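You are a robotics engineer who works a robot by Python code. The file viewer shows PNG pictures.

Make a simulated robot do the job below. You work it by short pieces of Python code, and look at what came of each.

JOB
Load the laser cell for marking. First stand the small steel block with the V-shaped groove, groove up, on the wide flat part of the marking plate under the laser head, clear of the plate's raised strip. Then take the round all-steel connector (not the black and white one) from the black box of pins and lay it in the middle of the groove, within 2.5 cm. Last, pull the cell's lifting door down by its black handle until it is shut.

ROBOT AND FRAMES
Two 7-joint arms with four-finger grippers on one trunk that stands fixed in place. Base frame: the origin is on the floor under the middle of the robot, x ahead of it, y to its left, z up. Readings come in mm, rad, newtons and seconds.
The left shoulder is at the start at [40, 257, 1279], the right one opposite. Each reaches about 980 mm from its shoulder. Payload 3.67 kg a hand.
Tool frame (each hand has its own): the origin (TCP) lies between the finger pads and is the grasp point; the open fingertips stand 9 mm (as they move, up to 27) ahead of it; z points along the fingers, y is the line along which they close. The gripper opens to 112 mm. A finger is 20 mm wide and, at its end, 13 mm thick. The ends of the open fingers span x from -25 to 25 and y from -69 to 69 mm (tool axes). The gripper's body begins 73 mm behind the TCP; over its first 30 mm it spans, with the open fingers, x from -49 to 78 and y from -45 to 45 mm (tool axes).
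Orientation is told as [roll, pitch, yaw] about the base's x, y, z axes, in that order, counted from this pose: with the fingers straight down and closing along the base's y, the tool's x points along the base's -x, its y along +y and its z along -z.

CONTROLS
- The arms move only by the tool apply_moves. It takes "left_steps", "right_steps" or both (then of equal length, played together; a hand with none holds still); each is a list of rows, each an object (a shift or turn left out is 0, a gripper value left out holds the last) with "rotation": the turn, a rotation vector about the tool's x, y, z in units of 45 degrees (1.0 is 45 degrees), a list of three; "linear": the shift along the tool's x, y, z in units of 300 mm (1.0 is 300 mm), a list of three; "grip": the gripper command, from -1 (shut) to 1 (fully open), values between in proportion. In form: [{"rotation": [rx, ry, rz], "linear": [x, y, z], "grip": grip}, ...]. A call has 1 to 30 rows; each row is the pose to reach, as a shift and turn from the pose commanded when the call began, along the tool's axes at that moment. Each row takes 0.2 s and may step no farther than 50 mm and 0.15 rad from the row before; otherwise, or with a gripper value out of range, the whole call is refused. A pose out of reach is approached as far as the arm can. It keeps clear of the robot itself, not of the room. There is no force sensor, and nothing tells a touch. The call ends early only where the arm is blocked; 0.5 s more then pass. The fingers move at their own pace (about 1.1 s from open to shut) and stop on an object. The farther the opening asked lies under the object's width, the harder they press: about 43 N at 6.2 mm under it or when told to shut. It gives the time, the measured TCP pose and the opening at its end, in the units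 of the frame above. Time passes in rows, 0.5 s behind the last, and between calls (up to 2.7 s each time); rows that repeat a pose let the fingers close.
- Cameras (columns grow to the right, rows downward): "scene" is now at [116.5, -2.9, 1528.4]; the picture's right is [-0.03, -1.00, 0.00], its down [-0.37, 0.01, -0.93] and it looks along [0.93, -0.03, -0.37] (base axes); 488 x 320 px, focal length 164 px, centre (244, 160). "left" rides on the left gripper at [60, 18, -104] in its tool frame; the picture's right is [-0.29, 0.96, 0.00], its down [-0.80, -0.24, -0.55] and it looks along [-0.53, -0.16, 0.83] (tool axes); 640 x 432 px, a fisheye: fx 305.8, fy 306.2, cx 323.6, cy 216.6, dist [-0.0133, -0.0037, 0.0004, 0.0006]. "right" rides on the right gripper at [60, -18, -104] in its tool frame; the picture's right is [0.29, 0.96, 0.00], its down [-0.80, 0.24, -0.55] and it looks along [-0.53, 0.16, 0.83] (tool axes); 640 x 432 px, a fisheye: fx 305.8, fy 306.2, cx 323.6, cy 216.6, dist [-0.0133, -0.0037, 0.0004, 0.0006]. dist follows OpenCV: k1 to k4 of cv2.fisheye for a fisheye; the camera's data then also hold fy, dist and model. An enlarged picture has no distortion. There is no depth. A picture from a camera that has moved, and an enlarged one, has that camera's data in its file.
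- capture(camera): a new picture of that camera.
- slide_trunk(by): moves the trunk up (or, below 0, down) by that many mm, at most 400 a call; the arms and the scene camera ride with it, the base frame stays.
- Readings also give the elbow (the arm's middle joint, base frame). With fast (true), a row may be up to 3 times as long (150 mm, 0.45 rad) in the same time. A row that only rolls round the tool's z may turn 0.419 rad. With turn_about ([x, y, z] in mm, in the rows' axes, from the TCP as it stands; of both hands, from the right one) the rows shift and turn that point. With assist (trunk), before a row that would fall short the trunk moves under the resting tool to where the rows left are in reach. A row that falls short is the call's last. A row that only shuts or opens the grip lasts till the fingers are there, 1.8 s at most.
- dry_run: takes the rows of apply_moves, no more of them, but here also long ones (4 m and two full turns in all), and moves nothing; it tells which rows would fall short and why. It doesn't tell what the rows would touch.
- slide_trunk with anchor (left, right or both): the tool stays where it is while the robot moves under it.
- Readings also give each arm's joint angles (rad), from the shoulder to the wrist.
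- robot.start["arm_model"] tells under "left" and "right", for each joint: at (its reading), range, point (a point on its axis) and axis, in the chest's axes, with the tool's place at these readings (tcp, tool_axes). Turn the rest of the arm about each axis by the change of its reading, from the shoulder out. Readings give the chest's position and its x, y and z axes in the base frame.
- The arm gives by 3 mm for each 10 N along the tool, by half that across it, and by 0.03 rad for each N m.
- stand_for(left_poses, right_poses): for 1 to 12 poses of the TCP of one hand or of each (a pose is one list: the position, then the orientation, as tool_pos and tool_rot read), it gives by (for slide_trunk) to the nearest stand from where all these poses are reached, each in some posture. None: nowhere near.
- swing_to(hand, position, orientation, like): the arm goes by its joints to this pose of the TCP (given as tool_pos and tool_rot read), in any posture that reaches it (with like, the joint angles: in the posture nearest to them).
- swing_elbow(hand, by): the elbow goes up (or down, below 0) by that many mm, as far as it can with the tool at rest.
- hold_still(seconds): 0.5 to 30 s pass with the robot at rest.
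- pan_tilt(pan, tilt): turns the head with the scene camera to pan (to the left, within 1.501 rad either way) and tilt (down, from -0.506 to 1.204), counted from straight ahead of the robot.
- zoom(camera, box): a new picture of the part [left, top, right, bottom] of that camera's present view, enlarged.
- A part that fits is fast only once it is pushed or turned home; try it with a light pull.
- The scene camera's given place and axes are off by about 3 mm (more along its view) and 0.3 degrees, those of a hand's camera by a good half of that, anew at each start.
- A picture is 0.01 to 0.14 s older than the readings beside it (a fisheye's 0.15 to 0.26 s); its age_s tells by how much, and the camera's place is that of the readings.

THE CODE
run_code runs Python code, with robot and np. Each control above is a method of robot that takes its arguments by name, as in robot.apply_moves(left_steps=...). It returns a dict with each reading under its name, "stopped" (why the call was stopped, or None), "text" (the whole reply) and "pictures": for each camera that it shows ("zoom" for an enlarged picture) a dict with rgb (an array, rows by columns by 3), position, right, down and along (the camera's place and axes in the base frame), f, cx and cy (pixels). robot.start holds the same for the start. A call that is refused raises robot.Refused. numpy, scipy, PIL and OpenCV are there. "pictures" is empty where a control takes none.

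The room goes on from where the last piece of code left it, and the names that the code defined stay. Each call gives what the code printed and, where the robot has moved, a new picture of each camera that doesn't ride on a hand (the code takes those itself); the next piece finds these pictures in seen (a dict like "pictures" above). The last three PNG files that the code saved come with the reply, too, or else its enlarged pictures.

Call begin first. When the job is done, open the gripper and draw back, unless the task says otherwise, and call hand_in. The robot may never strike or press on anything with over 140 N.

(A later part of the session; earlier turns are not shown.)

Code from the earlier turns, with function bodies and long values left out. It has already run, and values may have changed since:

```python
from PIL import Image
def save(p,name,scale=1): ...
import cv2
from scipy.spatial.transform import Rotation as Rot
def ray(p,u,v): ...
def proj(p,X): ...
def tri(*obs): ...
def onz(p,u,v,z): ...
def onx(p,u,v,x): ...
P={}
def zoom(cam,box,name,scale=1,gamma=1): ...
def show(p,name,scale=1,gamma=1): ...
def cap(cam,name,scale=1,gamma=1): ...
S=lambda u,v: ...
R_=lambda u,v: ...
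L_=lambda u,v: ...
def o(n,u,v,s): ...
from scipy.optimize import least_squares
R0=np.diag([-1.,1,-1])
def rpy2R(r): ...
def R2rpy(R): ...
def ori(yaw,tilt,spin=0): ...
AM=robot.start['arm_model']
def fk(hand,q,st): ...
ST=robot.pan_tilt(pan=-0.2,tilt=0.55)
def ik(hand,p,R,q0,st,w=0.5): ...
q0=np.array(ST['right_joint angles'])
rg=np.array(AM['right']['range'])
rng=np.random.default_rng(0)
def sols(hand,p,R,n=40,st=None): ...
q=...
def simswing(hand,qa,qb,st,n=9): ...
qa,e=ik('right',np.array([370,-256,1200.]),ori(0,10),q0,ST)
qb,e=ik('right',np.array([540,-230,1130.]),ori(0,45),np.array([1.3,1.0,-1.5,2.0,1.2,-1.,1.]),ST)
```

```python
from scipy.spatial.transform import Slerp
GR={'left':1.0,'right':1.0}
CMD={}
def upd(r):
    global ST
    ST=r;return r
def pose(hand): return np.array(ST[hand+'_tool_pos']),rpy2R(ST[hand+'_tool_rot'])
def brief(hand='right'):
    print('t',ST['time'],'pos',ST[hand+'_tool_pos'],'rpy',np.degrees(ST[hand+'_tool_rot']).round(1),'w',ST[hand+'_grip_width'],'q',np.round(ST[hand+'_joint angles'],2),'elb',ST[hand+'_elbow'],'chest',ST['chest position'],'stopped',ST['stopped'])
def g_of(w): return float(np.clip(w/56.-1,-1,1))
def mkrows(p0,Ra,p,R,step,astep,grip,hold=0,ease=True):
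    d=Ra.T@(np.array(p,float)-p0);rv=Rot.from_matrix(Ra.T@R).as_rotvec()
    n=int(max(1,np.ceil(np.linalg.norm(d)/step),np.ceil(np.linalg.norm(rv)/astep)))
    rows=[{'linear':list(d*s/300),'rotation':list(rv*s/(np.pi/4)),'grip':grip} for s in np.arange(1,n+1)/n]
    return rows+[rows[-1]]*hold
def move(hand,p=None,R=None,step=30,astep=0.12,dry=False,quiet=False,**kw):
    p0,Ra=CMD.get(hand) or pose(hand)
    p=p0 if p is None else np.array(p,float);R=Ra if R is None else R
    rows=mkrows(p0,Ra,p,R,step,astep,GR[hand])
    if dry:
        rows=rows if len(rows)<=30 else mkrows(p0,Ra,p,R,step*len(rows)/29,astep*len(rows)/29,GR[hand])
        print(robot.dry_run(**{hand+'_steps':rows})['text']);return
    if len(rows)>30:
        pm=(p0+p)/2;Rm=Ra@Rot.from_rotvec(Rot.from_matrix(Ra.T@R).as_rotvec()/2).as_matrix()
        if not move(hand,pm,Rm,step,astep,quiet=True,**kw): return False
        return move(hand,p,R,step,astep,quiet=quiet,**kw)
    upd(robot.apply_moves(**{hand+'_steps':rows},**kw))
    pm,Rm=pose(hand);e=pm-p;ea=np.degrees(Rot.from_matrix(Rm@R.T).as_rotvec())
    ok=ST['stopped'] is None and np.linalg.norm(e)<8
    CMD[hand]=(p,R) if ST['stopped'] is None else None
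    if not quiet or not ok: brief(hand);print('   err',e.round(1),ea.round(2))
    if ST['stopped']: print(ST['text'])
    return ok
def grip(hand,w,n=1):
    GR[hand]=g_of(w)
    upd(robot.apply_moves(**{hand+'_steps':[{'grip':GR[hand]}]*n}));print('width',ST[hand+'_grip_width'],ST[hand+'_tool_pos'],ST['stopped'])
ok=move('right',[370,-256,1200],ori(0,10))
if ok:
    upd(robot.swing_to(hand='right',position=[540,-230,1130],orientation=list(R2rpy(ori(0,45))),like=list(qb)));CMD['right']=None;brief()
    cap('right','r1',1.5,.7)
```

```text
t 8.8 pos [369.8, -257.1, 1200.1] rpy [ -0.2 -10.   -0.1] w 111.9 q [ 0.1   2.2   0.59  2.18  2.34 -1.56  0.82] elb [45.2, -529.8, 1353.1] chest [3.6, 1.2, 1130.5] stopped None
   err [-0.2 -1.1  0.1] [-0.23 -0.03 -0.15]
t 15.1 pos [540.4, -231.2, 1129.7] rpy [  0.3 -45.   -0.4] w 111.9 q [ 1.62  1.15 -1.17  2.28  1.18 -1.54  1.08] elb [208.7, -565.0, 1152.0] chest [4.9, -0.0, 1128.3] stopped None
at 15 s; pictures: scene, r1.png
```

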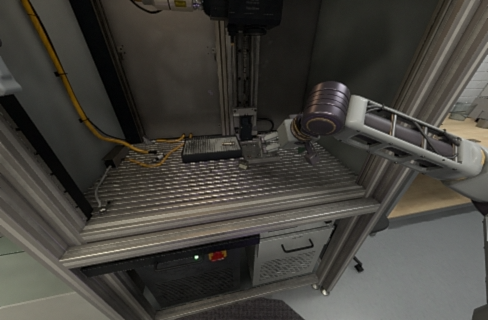

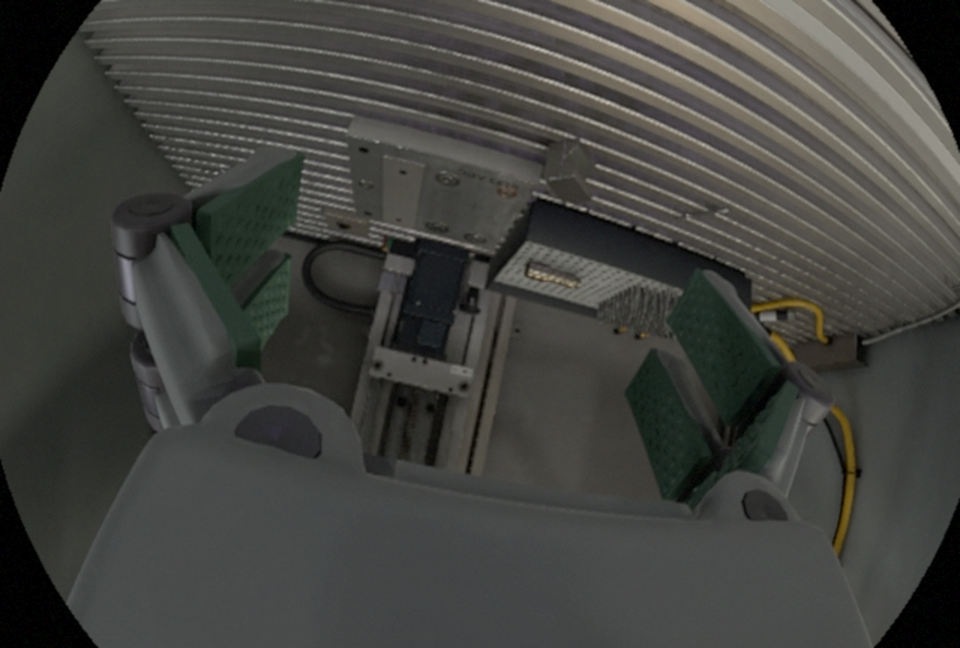

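```python
def totool(hand,X):
    p,R=pose(hand);return R.T@(np.array(X)-p)
def ontooly(hand,pic,u,v,y):
    p,R=pose(hand);o_,d=ray(pic,u,v);o_=R.T@(o_-p);d=R.T@d
    return (o_+d*(y-o_[1])/d[1]).round(1)
for u,v,y in [(303,156,-56),(296,222,-56),(290,255,-56),(289,313,-56),(697,271,56),(668,322,56),(652,349,56),(625,394,56)]:
    print(ontooly('right',P['r1'],u/1.5,v/1.5,y))
grip('right',70);cap('right','r2',1.5,.7);w70=ST['right_grip_width']
grip('right',42);cap('right','r3',1.5,.7);w42=ST['right_grip_width']
```

```text
[ 23.9 -56.   11.2]
[  3.5 -56.   12.8]
[ -6.1 -56.   10.4]
[-29.1 -56.   13.6]
[26.2 56.   3. ]
[ 8.  56.   3.4]
[-2.5 56.   3.5]
[-21.5  56.    3.3]
width 70.3 [540.9, -231.5, 1130.1] None
width 42.4 [540.3, -231.0, 1130.5] None
at 16 s; pictures: scene, r2.png, r3.png
```

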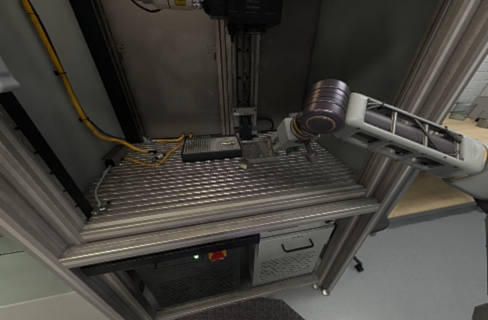

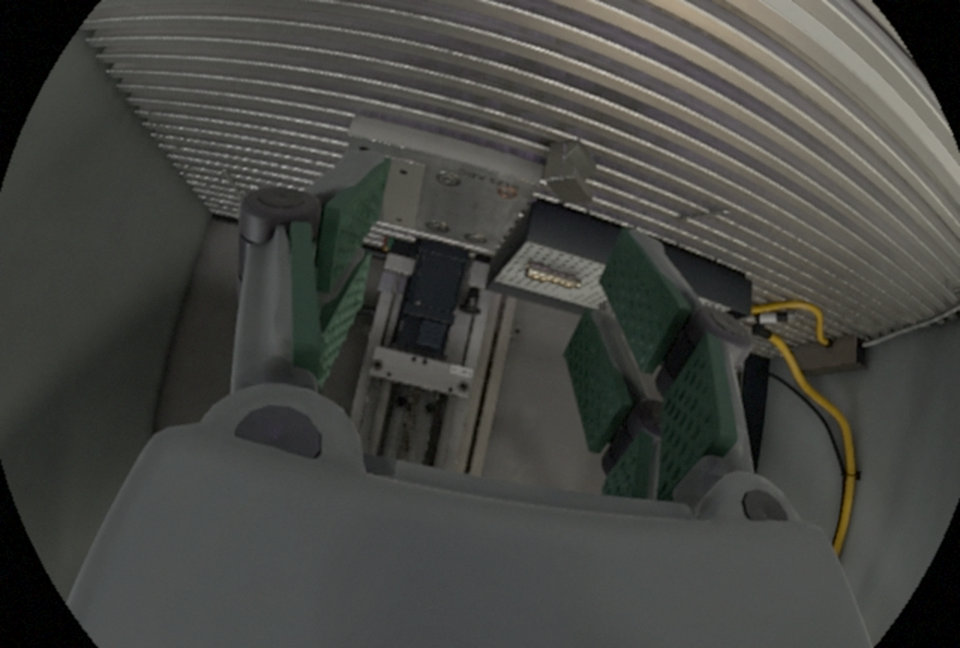

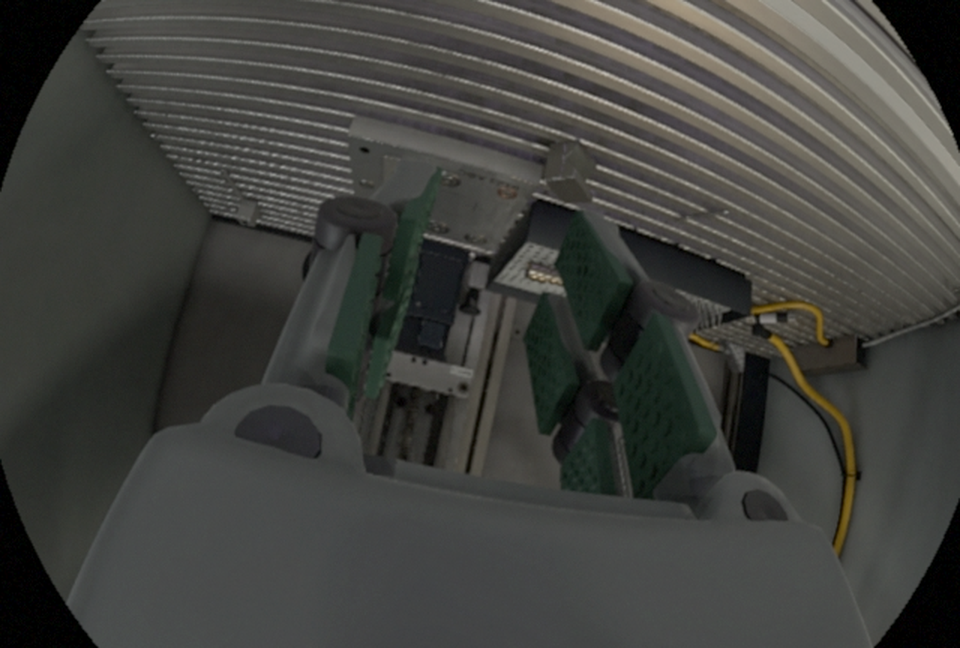

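```python
def ontool(hand,pic,u,v,ax,val):
    p,R=pose(hand);o_,d=ray(pic,u,v);o_=R.T@(o_-p);d=R.T@d
    return (o_+d*(val-o_[ax])/d[ax]).round(1)
for n,pts in [('r1',[(303,156,25),(697,271,25),(625,394,-25)]),('r2',[(390,159,25),(625,229,25),(564,353,-25)]),('r3',[(441,169,25),(579,211,25),(525,335,-25)])]:
    print(n,[ontool('right',P[n],u/1.5,v/1.5,0,x) for u,v,x in pts])
grip('right',112)
move('right',[700,-170,1080],ori(0,20),dry=True)
move('right',[700,-170,1080],ori(0,20))
cap('right','r4',1.5,.7)
```

```text
r1 [array([ 25. , -55.6,  10.4]), array([25. , 59.2,  8.4]), array([-25. ,  59.2,   8.8])]
r2 [array([ 25. , -35.1,  25.9]), array([25. , 38.7, 25.9]), array([-25. ,  38. ,  25.7])]
r3 [array([ 25. , -20.1,  30.3]), array([25. , 23.6, 29.5]), array([-25. ,  23.5,  31.8])]
width 112.0 [539.9, -231.2, 1130.3] None
every row is in reach
t 20.0 pos [700.7, -167.0, 1078.6] rpy [  0.  -20.1   0.4] w 112.0 q [ 1.66  0.61 -1.32  1.44  1.35 -1.64  0.79] elb [345.5, -432.1, 1166.4] chest [5.0, 0.2, 1129.1] stopped None
   err [ 0.7  3.  -1.4] [ 0.   -0.05  0.4 ]
at 20 s; pictures: scene, r4.png
```

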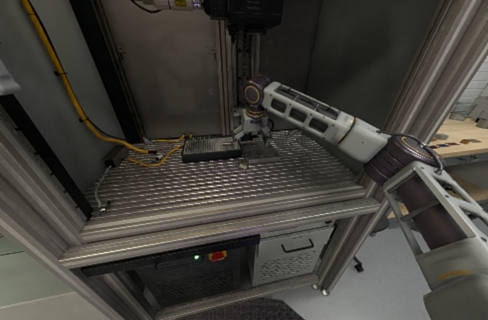

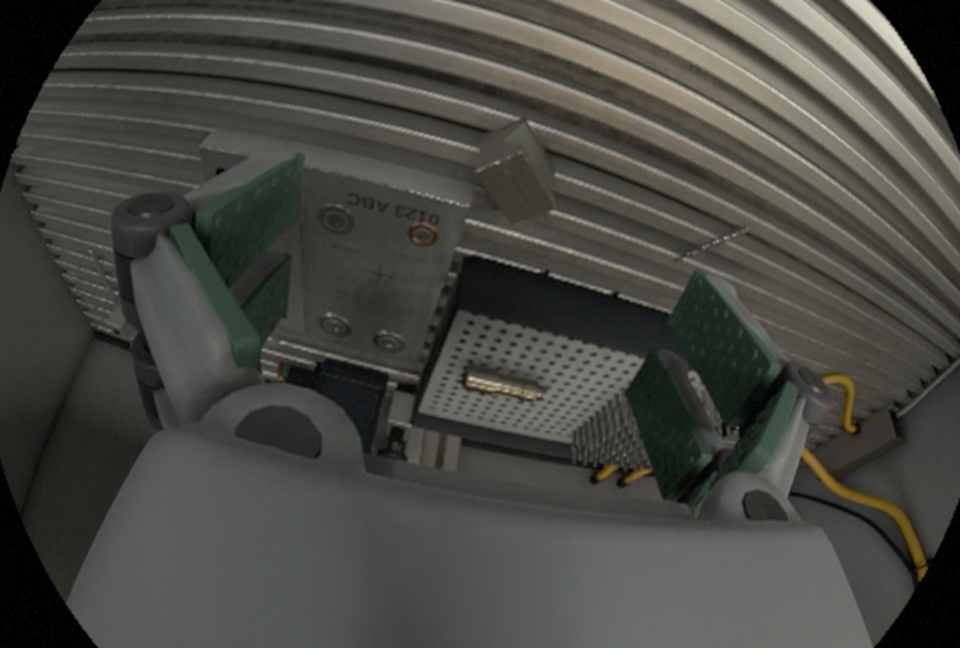

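```python
# correct my record of the commanded pose (the swing commanded an exact pose)
pa,Ra=np.array([540.3,-231.0,1130.5]),None
pa=np.array([539.9,-231.2,1130.3]);Ra=rpy2R(np.radians([0.3,-45,-0.4]))
pt,Rt=np.array([540,-230,1130.]),ori(0,45)
pc,Rc=CMD['right'];CMD['right']=(pt+Rt@Ra.T@(pc-pa),Rt@Ra.T@Rc);print(CMD['right'][0],np.degrees(R2rpy(CMD['right'][1])))
def zat(cam,X,half,name,scale=1.5,gamma=.7):
    p=robot.capture(camera=cam)['pictures'][cam];u,v=proj(p,X)
    H,W=p['rgb'].shape[:2]
    u=np.clip(u,half,W-half);v=np.clip(v,half,H-half)
    return zoom(cam,[int(u-half),int(v-half),int(u+half),int(v+half)],name,scale,gamma)
zat('right',[754,-147,935],55,'b1')
zat('right',[900,-170,950],110,'pl1')
move('right',[690,-85,1040],ori(-44,45),dry=True)
move('right',[690,-85,1040],ori(-44,45))
zat('right',[754,-147,935],60,'b2')
```

```text
[ 699.89812487 -168.46203146 1079.47072047] [ -0.2257414  -19.99876882   0.26507364]
every row is in reach
t 22.8 pos [688.5, -83.3, 1040.0] rpy [  0.1 -44.8 -43.9] w 112.0 q [ 1.68  0.3  -1.53  1.45  0.9  -1.87  1.77] elb [382.3, -330.2, 1167.2] chest [3.7, 1.2, 1123.5] stopped None
   err [-1.5  1.7  0. ] [0.16 0.11 0.09]
at 23 s; pictures: scene, b1.png, pl1.png, b2.png
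```

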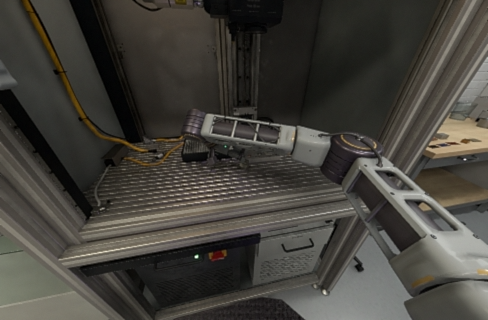

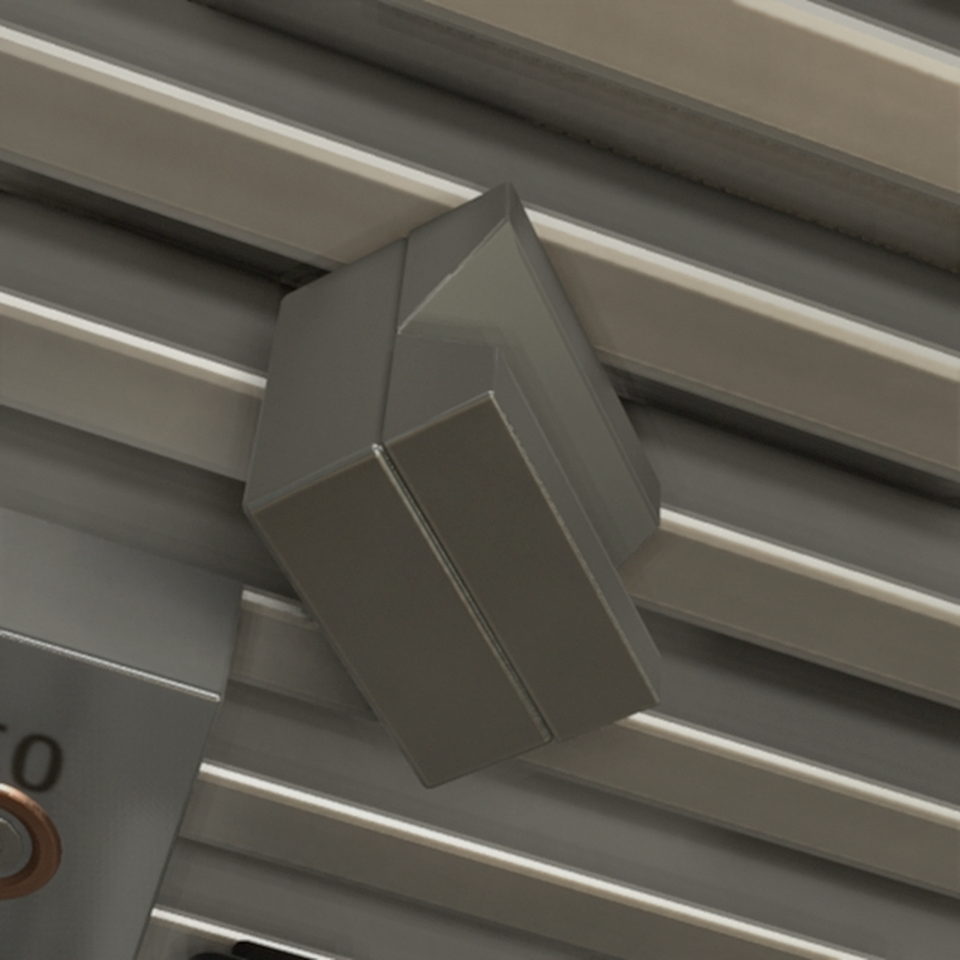

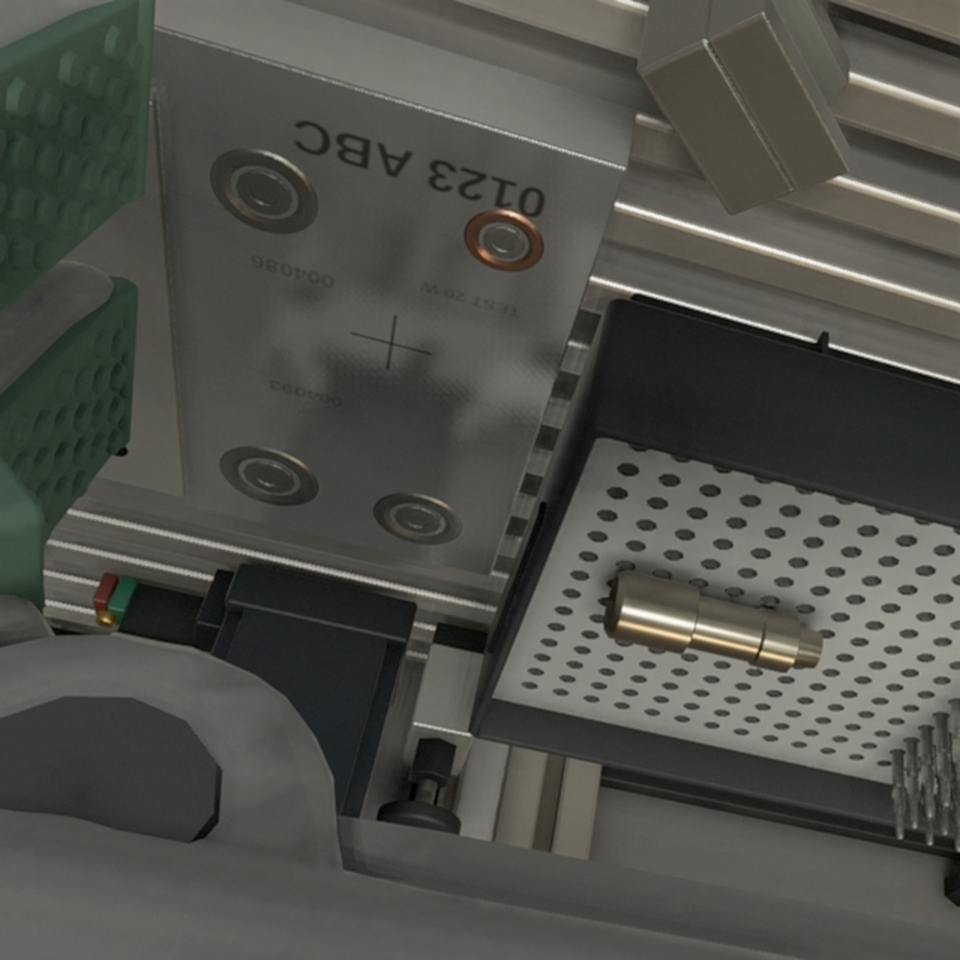

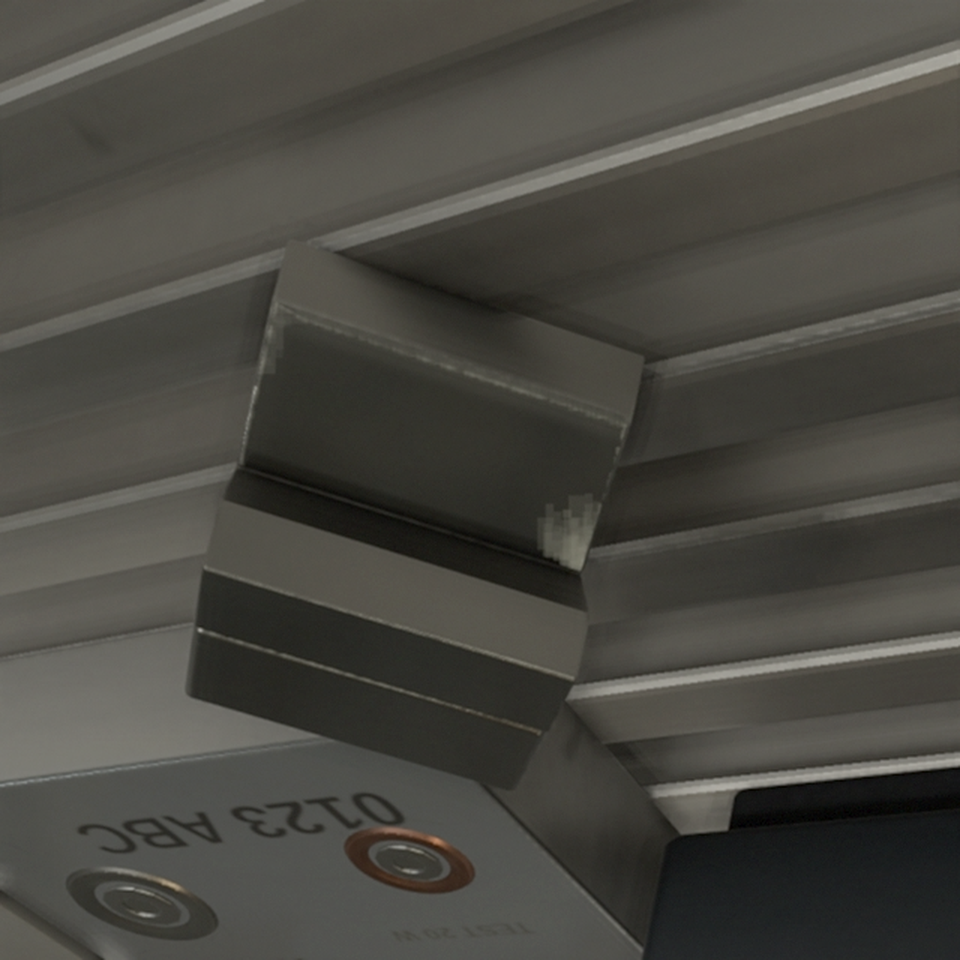

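```python
O=lambda n,u,v:(P[n],u/1.5,v/1.5)
pts={'a':(O('b1',245,510),O('b2',186,695),R_(545,297)),
'b':(O('b1',492,392),O('b2',204,567),R_(594,273)),
'c':(O('b1',660,705),O('b2',574,680),R_(636,332)),
'd':(O('b1',428,789),O('b2',512,791),R_(587,355)),
'b_bot':(O('b1',509,183),O('b2',288,241),R_(594,230)),
'b_lip_lo':(O('b1',509,218),O('b2',276,304)),
'b_lip_hi':(O('b1',497,348),O('b2',224,499)),
'apex':(O('b1',398,333),O('b2',240,466)),
'c_bot':(O('b1',660,490),O('b2',644,355)),
'copper':(O('pl1',504,239),O('b2',409,861),R_(474,376)),
'screwFR':(O('pl1',264,191),O('b2',141,903),R_(356,358)),
'cross':(O('pl1',392,343),R_(407,437),L_(286,583)),
'plateFL':(O('pl1',626,169),R_(533,338)),
'conn end':(O('pl1',611,603),R_(532,590),L_(447,661)),
'conn tip':(O('pl1',821,649),R_(657,615),L_(566,640)),
}
B={}
for k,v in pts.items():
    B[k]=tri(*v)[0];print(k,tri(*v),tri(*v[:2])[0])
```

```text
a (array([ 742. , -173. ,  960.3]), [0.9, 1.0, 0.3]) [ 741.7 -172.8  960.4]
b (array([ 722.3, -154.6,  960.1]), [0.9, 0.8, 0.5]) [ 721.9 -154.2  960.4]
c (array([ 749.6, -126. ,  960.3]), [1.1, 1.0, 0.6]) [ 749.1 -125.7  960.6]
d (array([ 769.1, -144.9,  960.4]), [0.8, 1.2, 0.6]) [ 768.6 -144.7  960.5]
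b_bot (array([ 722.8, -154.6,  921.5]), [0.7, 1.8, 2.0]) [ 721.8 -154.2  921.3]
b_lip_lo (array([ 721.8, -153.9,  928.9]), [0.6, 0.6]) [ 721.8 -153.9  928.9]
b_lip_hi (array([ 722. , -154. ,  952.4]), [0.8, 0.8]) [ 722.  -154.   952.4]
apex (array([ 730.5, -162.1,  940.5]), [0.8, 0.8]) [ 730.5 -162.1  940.5]
c_bot (array([ 749.4, -125.6,  921. ]), [1.2, 1.2]) [ 749.4 -125.6  921. ]
copper (array([ 810.7, -191.1,  943.3]), [0.7, 1.0, 0.9]) [ 809.5 -190.6  943.7]
screwFR (array([ 816.6, -249.4,  943.2]), [0.8, 1.1, 0.7]) [ 815.5 -248.7  943.6]
cross (array([ 866.4, -214. ,  937.9]), [0.4, 0.9, 1.2]) [ 863.2 -214.   940.2]
plateFL (array([ 803.8, -164.7,  913.1]), [0.1, 0.1]) [ 803.8 -164.7  913.1]
conn end (array([ 920.1, -131.7,  971.7]), [0.6, 0.6, 0.2]) [ 916.1 -132.5  974.7]
conn tip (array([922.7, -61.7, 969.8]), [1.1, 2.0, 1.8]) [915.  -64.4 974.6]
at 23 s; pictures: none, as the robot has not moved
```

```python
grip('right',64)
Rg=ori(-43.8,45);G=np.array([726.0,-130.8,961.8])
move('right',G-Rg[:,2]*35+[0,0,5],Rg,step=20)
cap('right','r5',1.5,.7)
zat('right',[745,-149,941],90,'b3')
def overlay(name,pts,scale=1.5,gamma=.7,out=None):
    p=P[name];a=(255*(np.asarray(p['rgb'])/255.)**gamma).astype('uint8');a=cv2.resize(a,None,fx=scale,fy=scale,interpolation=cv2.INTER_CUBIC)
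    for X in pts:
        u,v=proj(p,X)*scale;cv2.drawMarker(a,(int(round(u)),int(round(v))),(255,0,0),cv2.MARKER_CROSS,10,1)
    Image.fromarray(a).save((out or name)+'.png')
overlay('b3',[tri(*pts[k][:2])[0] for k in ['a','b','c','d','b_bot','b_lip_lo','b_lip_hi','apex','c_bot']])
```

```text
width 63.7 [689.7, -82.9, 1040.6] None
t 24.8 pos [707.6, -111.1, 991.7] rpy [  0.1 -44.5 -44. ] w 63.7 q [ 1.61  0.35 -1.56  1.45  0.84 -1.79  1.77] elb [379.4, -346.8, 1140.4] chest [3.9, 1.0, 1123.6] stopped None
   err [-0.5  2.6  0.2] [ 0.4   0.36 -0.16]
at 25 s; pictures: scene, r5.png, b3.png
```

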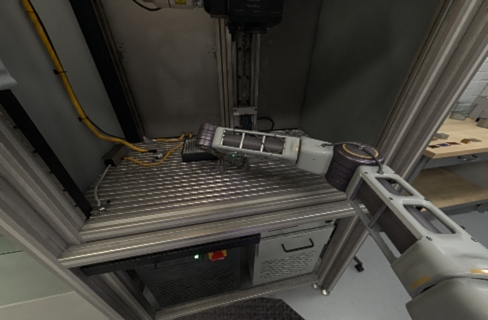

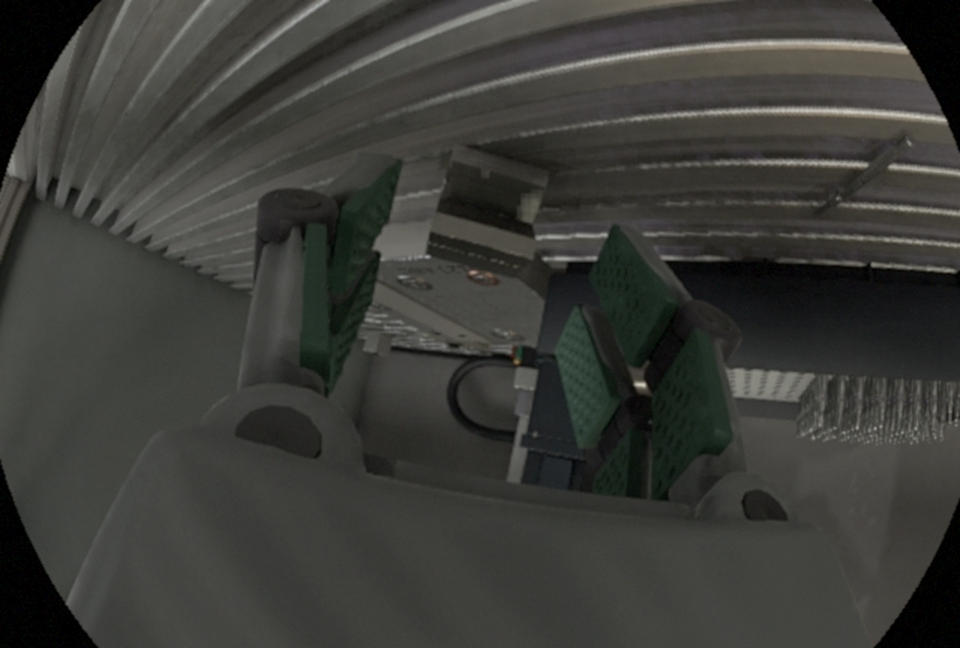

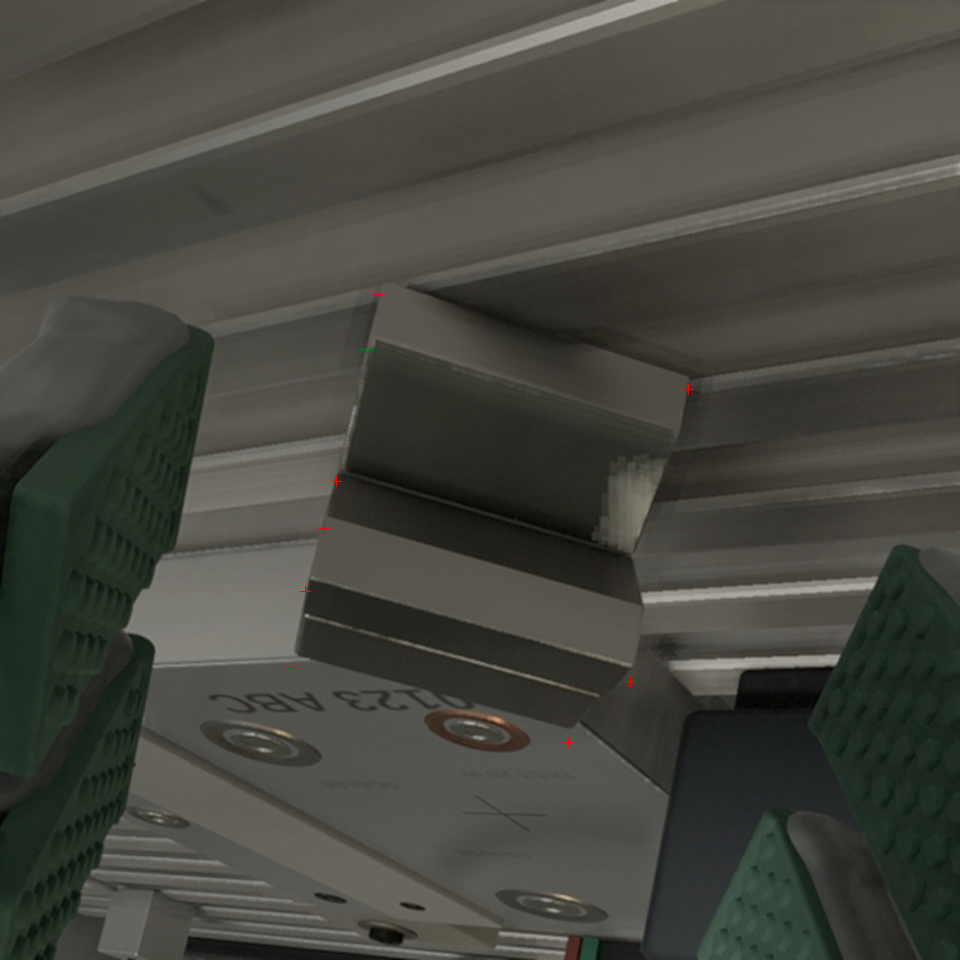

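```python
add={'a':(296,654),'b':(310,579),'c':(632,665),'d':(572,728),'b_bot':(386,281),'apex':(341,472),'c_bot':(691,377),'copper':(477,731),'screwFR':(262,742),'cross':(504,813)}
for k,uv in add.items():
    ob=[x for x in pts[k] if x[0] is not P['lz0']]+[O('b3',*uv)];B[k]=tri(*ob)[0];print(k,tri(*ob))
print('BR',tri(O('pl1',269,475),O('b3',552,907),R_(314,533)))
def fine(hand,p,R=None,step=10,it=2,tol=0.8):
    # move, then take out the steady error
    p=np.array(p,float);R=CMD[hand][1] if R is None else R
    e=pose(hand)[0]-CMD[hand][0]
    ok=move(hand,p-e,R,step=step,quiet=True)
    brief(hand);print('   off',(pose(hand)[0]-p).round(1));return ok
fine('right',G-Rg[:,2]*8,Rg)
cap('right','r6',1.5,.7)
```

```text
a (array([ 742.5, -173.1,  959.2]), [1.1, 1.2, 0.4, 1.0])
b (array([ 722.6, -154.6,  959.3]), [1.1, 0.9, 0.5, 0.7])
c (array([ 750. , -126. ,  959.3]), [1.5, 0.9, 0.6, 1.1])
d (array([ 769.7, -144.9,  959.3]), [1.1, 1.1, 0.8, 1.1])
b_bot (array([ 723.3, -154.6,  920.1]), [0.9, 1.6, 2.4, 1.4])
apex (array([ 730.9, -162.1,  939.6]), [1.0, 0.9, 0.6])
c_bot (array([ 749.7, -125.6,  920. ]), [1.5, 1.1, 0.8])
copper (array([ 811.3, -191.2,  942.4]), [0.8, 1.1, 1.0, 0.8])
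screwFR (array([ 817.4, -249.6,  942.1]), [0.8, 1.4, 0.8, 1.0])
cross (array([ 861. , -214.3,  941.6]), [0.7, 0.6, 1.2])
BR (array([ 940.9, -246.9,  942.1]), [0.3, 0.7, 0.4])
t 26.1 pos [722.0, -127.9, 968.4] rpy [  0.2 -44.7 -44.2] w 63.7 q [ 1.58  0.37 -1.58  1.42  0.82 -1.74  1.76] elb [380.7, -356.7, 1129.8] chest [5.1, 1.4, 1124.5] stopped None
   off [ 0.1 -1.   0.9]
at 26 s; pictures: scene, r6.png
```

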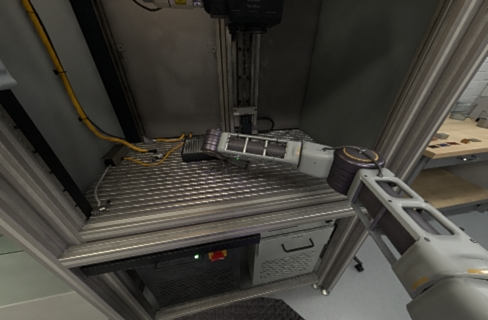

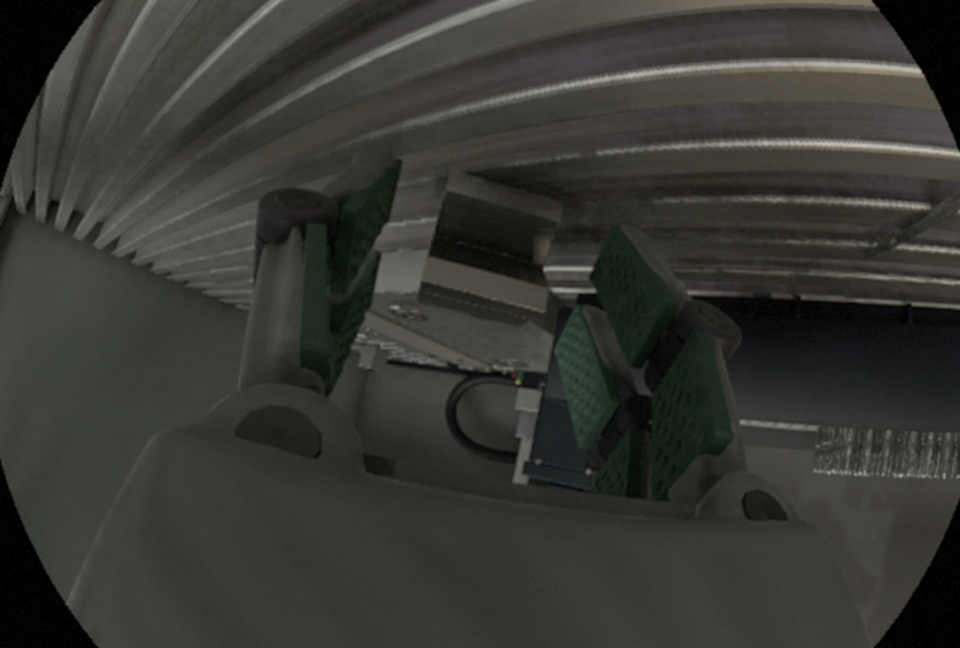

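```python
G=np.array([726.8,-131.0,961.0])
fine('right',G,Rg)
grip('right',46)
cap('right','r7',1.5,.7)
grip('right',30,2)
brief()
cap('right','r8',1.5,.7)
zat('right',[745,-149,941],110,'b4')
```

```text
t 26.7 pos [726.9, -131.9, 959.3] rpy [  0.1 -44.6 -44. ] w 63.7 q [ 1.57  0.36 -1.58  1.4   0.81 -1.72  1.75] elb [380.6, -353.9, 1125.0] chest [5.4, 1.3, 1124.5] stopped None
   off [ 0.1 -0.9 -1.7]
width 45.9 [726.9, -131.5, 961.0] None
width 39.8 [726.8, -131.3, 961.5] None
t 28.3 pos [726.8, -131.3, 961.5] rpy [  0.2 -44.5 -43.9] w 39.8 q [ 1.57  0.37 -1.58  1.41  0.81 -1.72  1.75] elb [380.6, -353.9, 1125.0] chest [5.1, 1.4, 1124.5] stopped None
at 28 s; pictures: scene, r7.png, r8.png, b4.png
```

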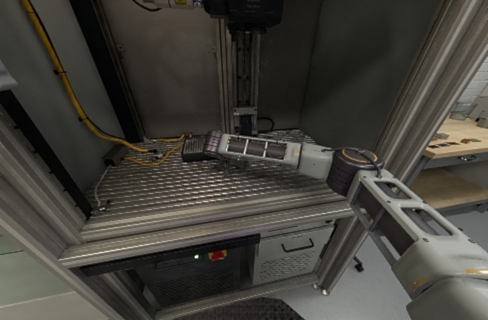

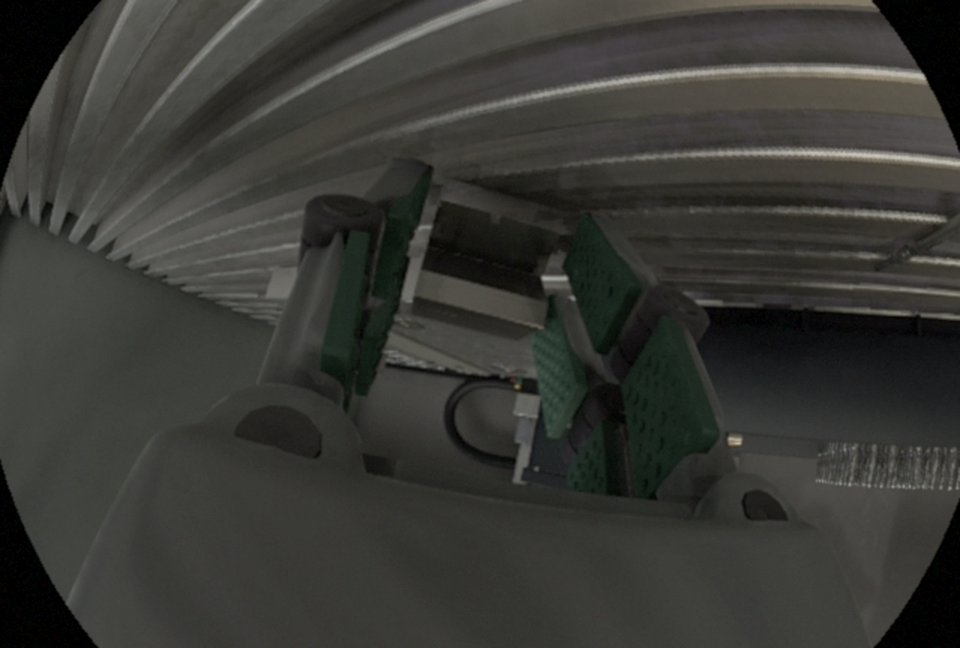

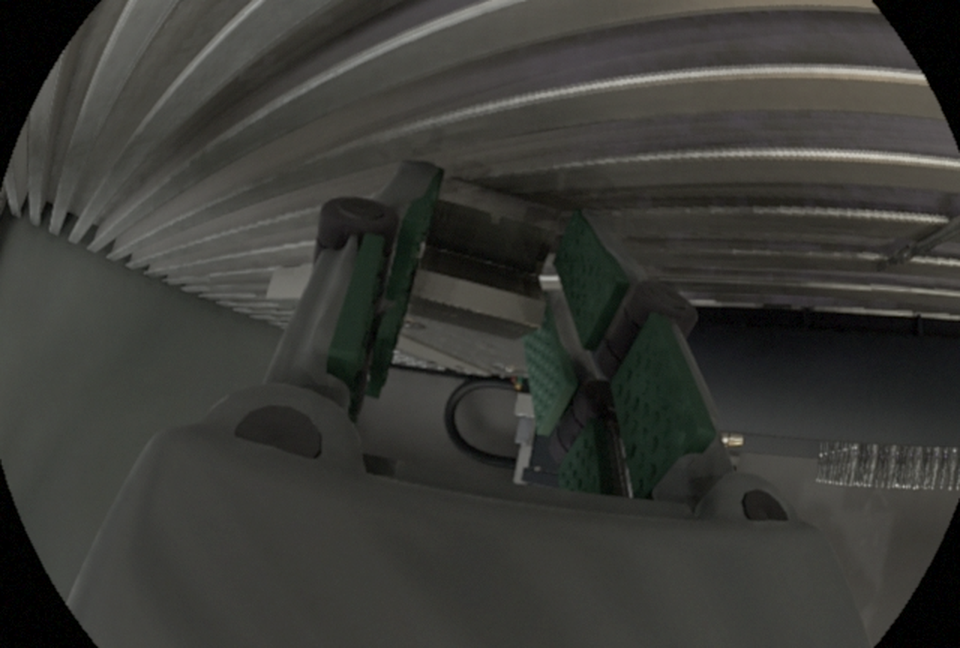

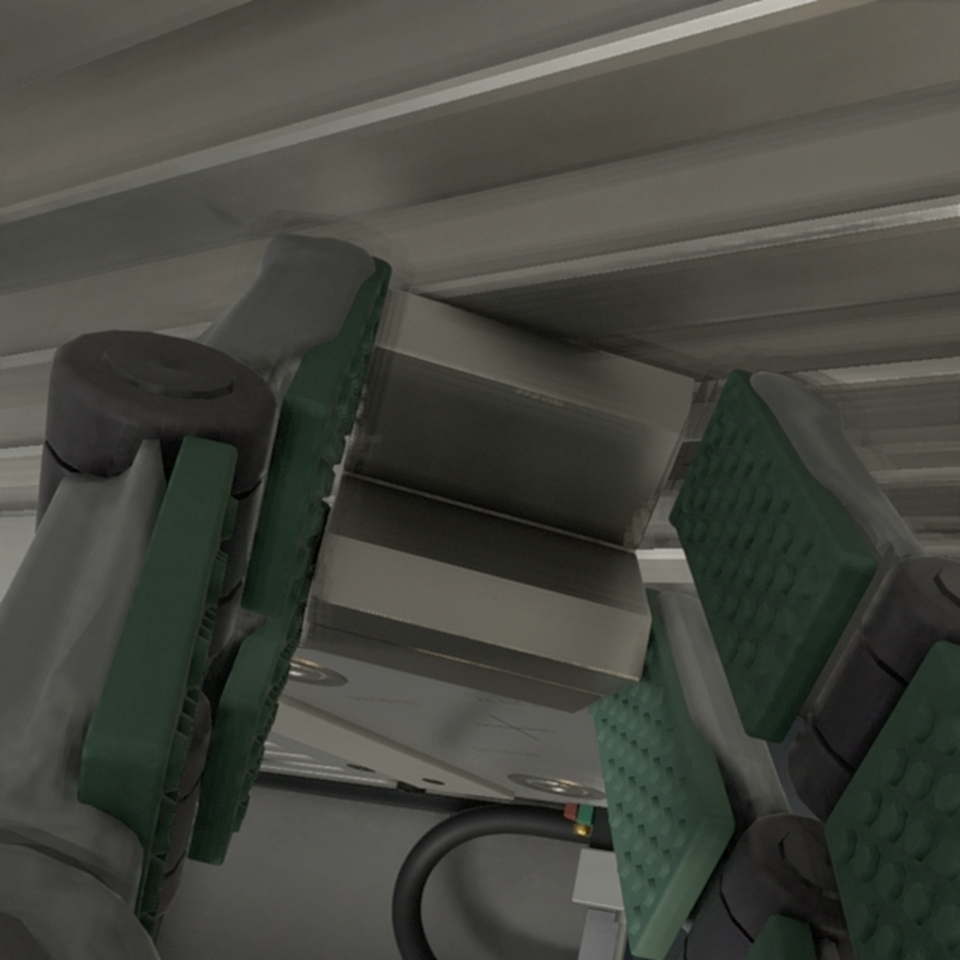

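```python
pG,RG=pose('right')
box4=None
p=robot.capture(camera='right')['pictures']['right'];u,v=proj(p,[745,-149,941]);box4=[int(u-110),int(v-110),int(u+110),int(v+110)]
zoom('right',box4,'b4',1.5,.7)
pc,Rc=CMD['right']
move('right',pc+[0,0,25],step=6)
zoom('right',box4,'b5',1.5,.7)
```

```text
t 29.7 pos [726.4, -130.7, 986.0] rpy [  0.3 -44.6 -44. ] w 39.8 q [ 1.6   0.37 -1.57  1.41  0.83 -1.74  1.73] elb [379.5, -355.6, 1139.5] chest [4.9, 1.4, 1128.7] stopped None
   err [-0.9  1.9  1.1] [0.47 0.14 0.04]
at 30 s; pictures: scene, b4.png, b5.png
```

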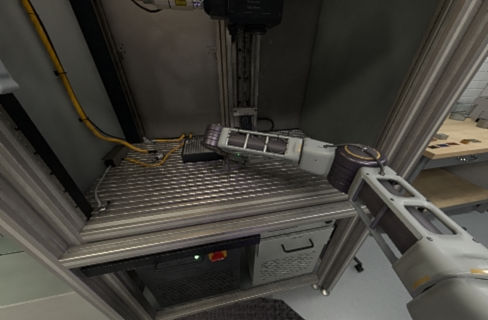

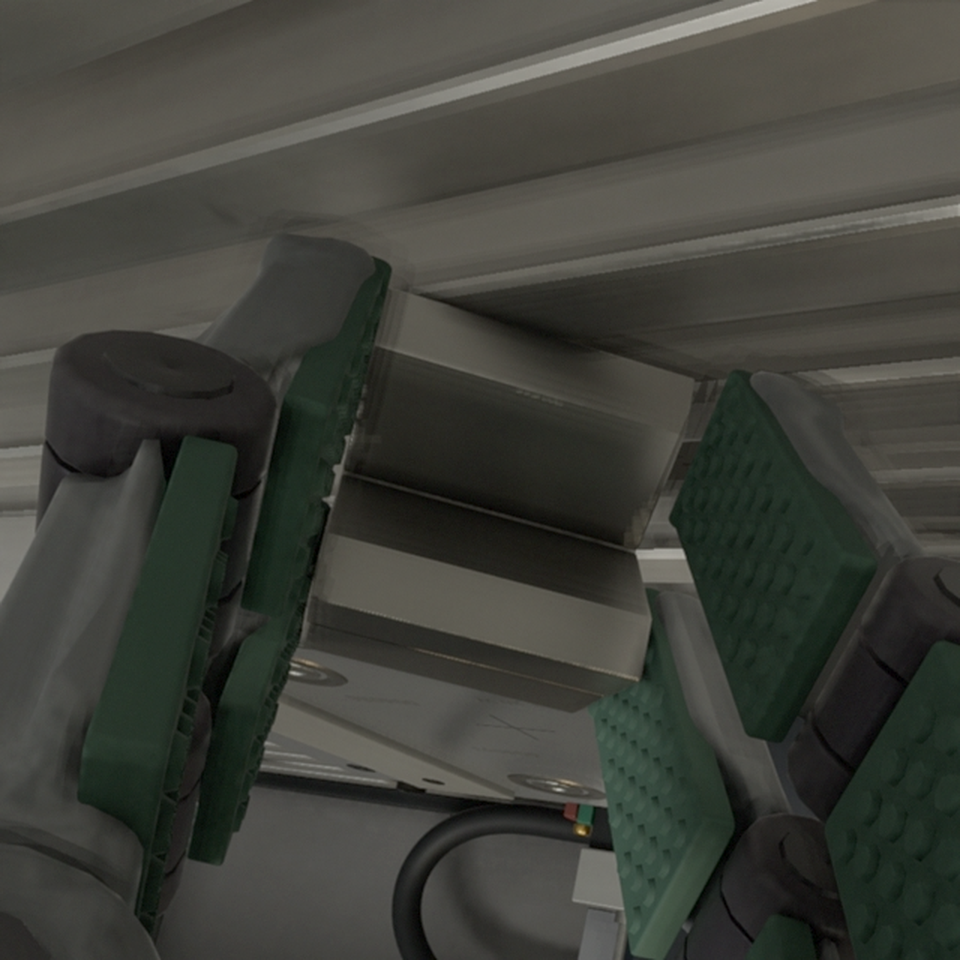

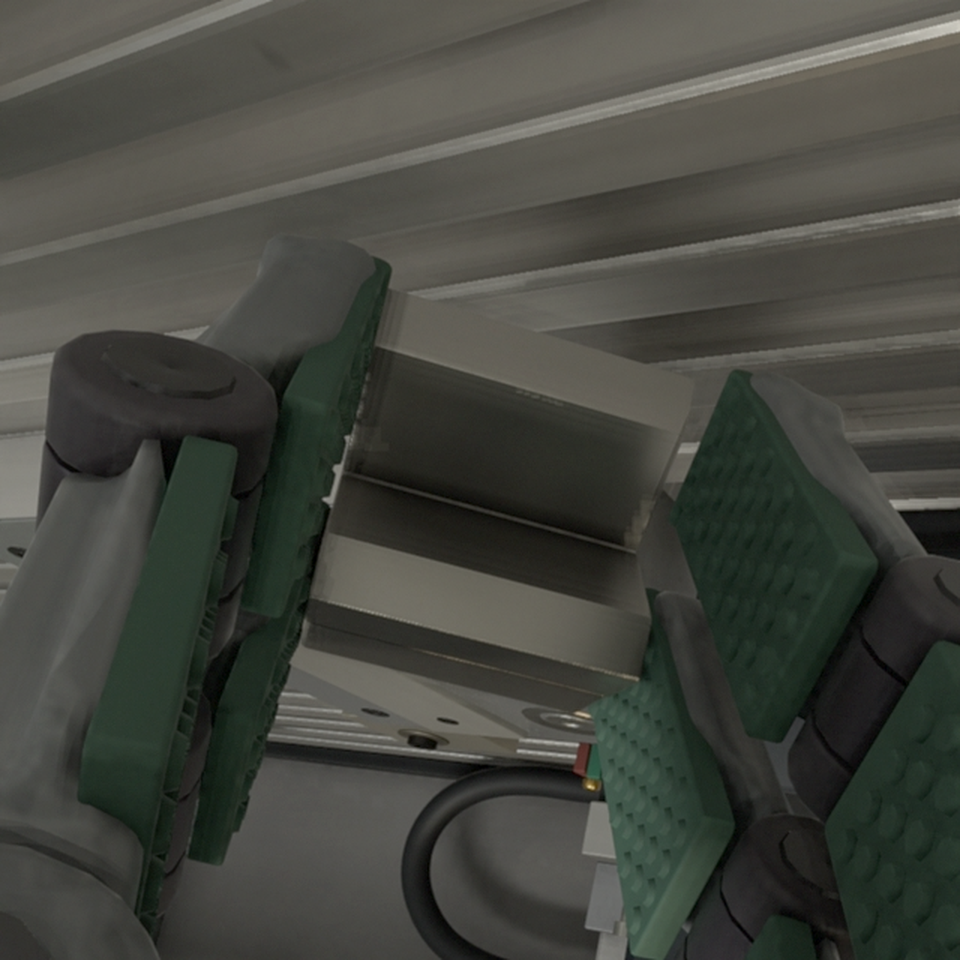

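```python
nvec=np.array([np.cos(np.radians(136.2)),np.sin(np.radians(136.2)),0]);evec=np.array([np.cos(np.radians(46.2)),np.sin(np.radians(46.2)),0])
Cb=np.array([746.2,-149.6,939.6])
base_t=RG.T@(Cb-13.6*nvec-pG);n_t=RG.T@nvec;e_t=RG.T@evec;print(base_t,n_t,e_t)
ok=move('right',[727,-135,1030],step=15)
ok=ok and move('right',[745,-215,1040],ori(0,45),step=15,astep=0.08)
ok=ok and move('right',None,ori(0,45,-90),astep=0.1)
ok=ok and move('right',None,ori(0,45,-180),astep=0.1)
zoom('right',box4,'b6',1.5,.7)
zat('scene',pose('right')[0],40,'sb',2)
```

```text
[-13.4006821    0.10626808  43.83617284] [ 0.71372011  0.00125594 -0.70042989] [0.00110326 0.99999514 0.00291728]
t 30.9 pos [727.3, -133.1, 1030.3] rpy [  0.2 -44.7 -44.1] w 39.8 q [ 1.68  0.37 -1.55  1.39  0.88 -1.78  1.69] elb [377.7, -350.4, 1159.3] chest [5.9, 1.1, 1122.4] stopped None
   err [0.3 1.9 0.3] [ 0.33  0.11 -0.16]
t 33.8 pos [744.5, -214.2, 1039.4] rpy [  0.3 -44.8  -0.5] w 39.8 q [ 1.63  0.83 -1.48  1.68  1.01 -1.19  0.95] elb [302.9, -494.6, 1146.4] chest [4.6, 0.3, 1128.3] stopped None
   err [-0.5  0.8 -0.6] [ 0.24  0.19 -0.22]
t 37.5 pos [745.7, -215.5, 1040.8] rpy [-44.9  -0.3  90.3] w 39.8 q [ 1.79  0.83 -1.68  1.68  1.09 -1.1  -0.58] elb [296.6, -492.5, 1178.4] chest [4.8, -0.2, 1125.7] stopped None
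   err [ 0.7 -0.5  0.8] [0.34 0.14 0.3 ]
t 41.2 pos [745.2, -213.3, 1038.5] rpy [ -0.6  44.8 179.8] w 39.8 q [ 1.92  0.81 -1.85  1.68  1.16 -1.03 -2.11] elb [291.1, -492.5, 1212.0] chest [4.9, -0.1, 1126.1] stopped None
   err [ 0.2  1.7 -1.5] [0.45 0.19 0.24]
at 41 s; pictures: scene, b6.png, sb.png
```

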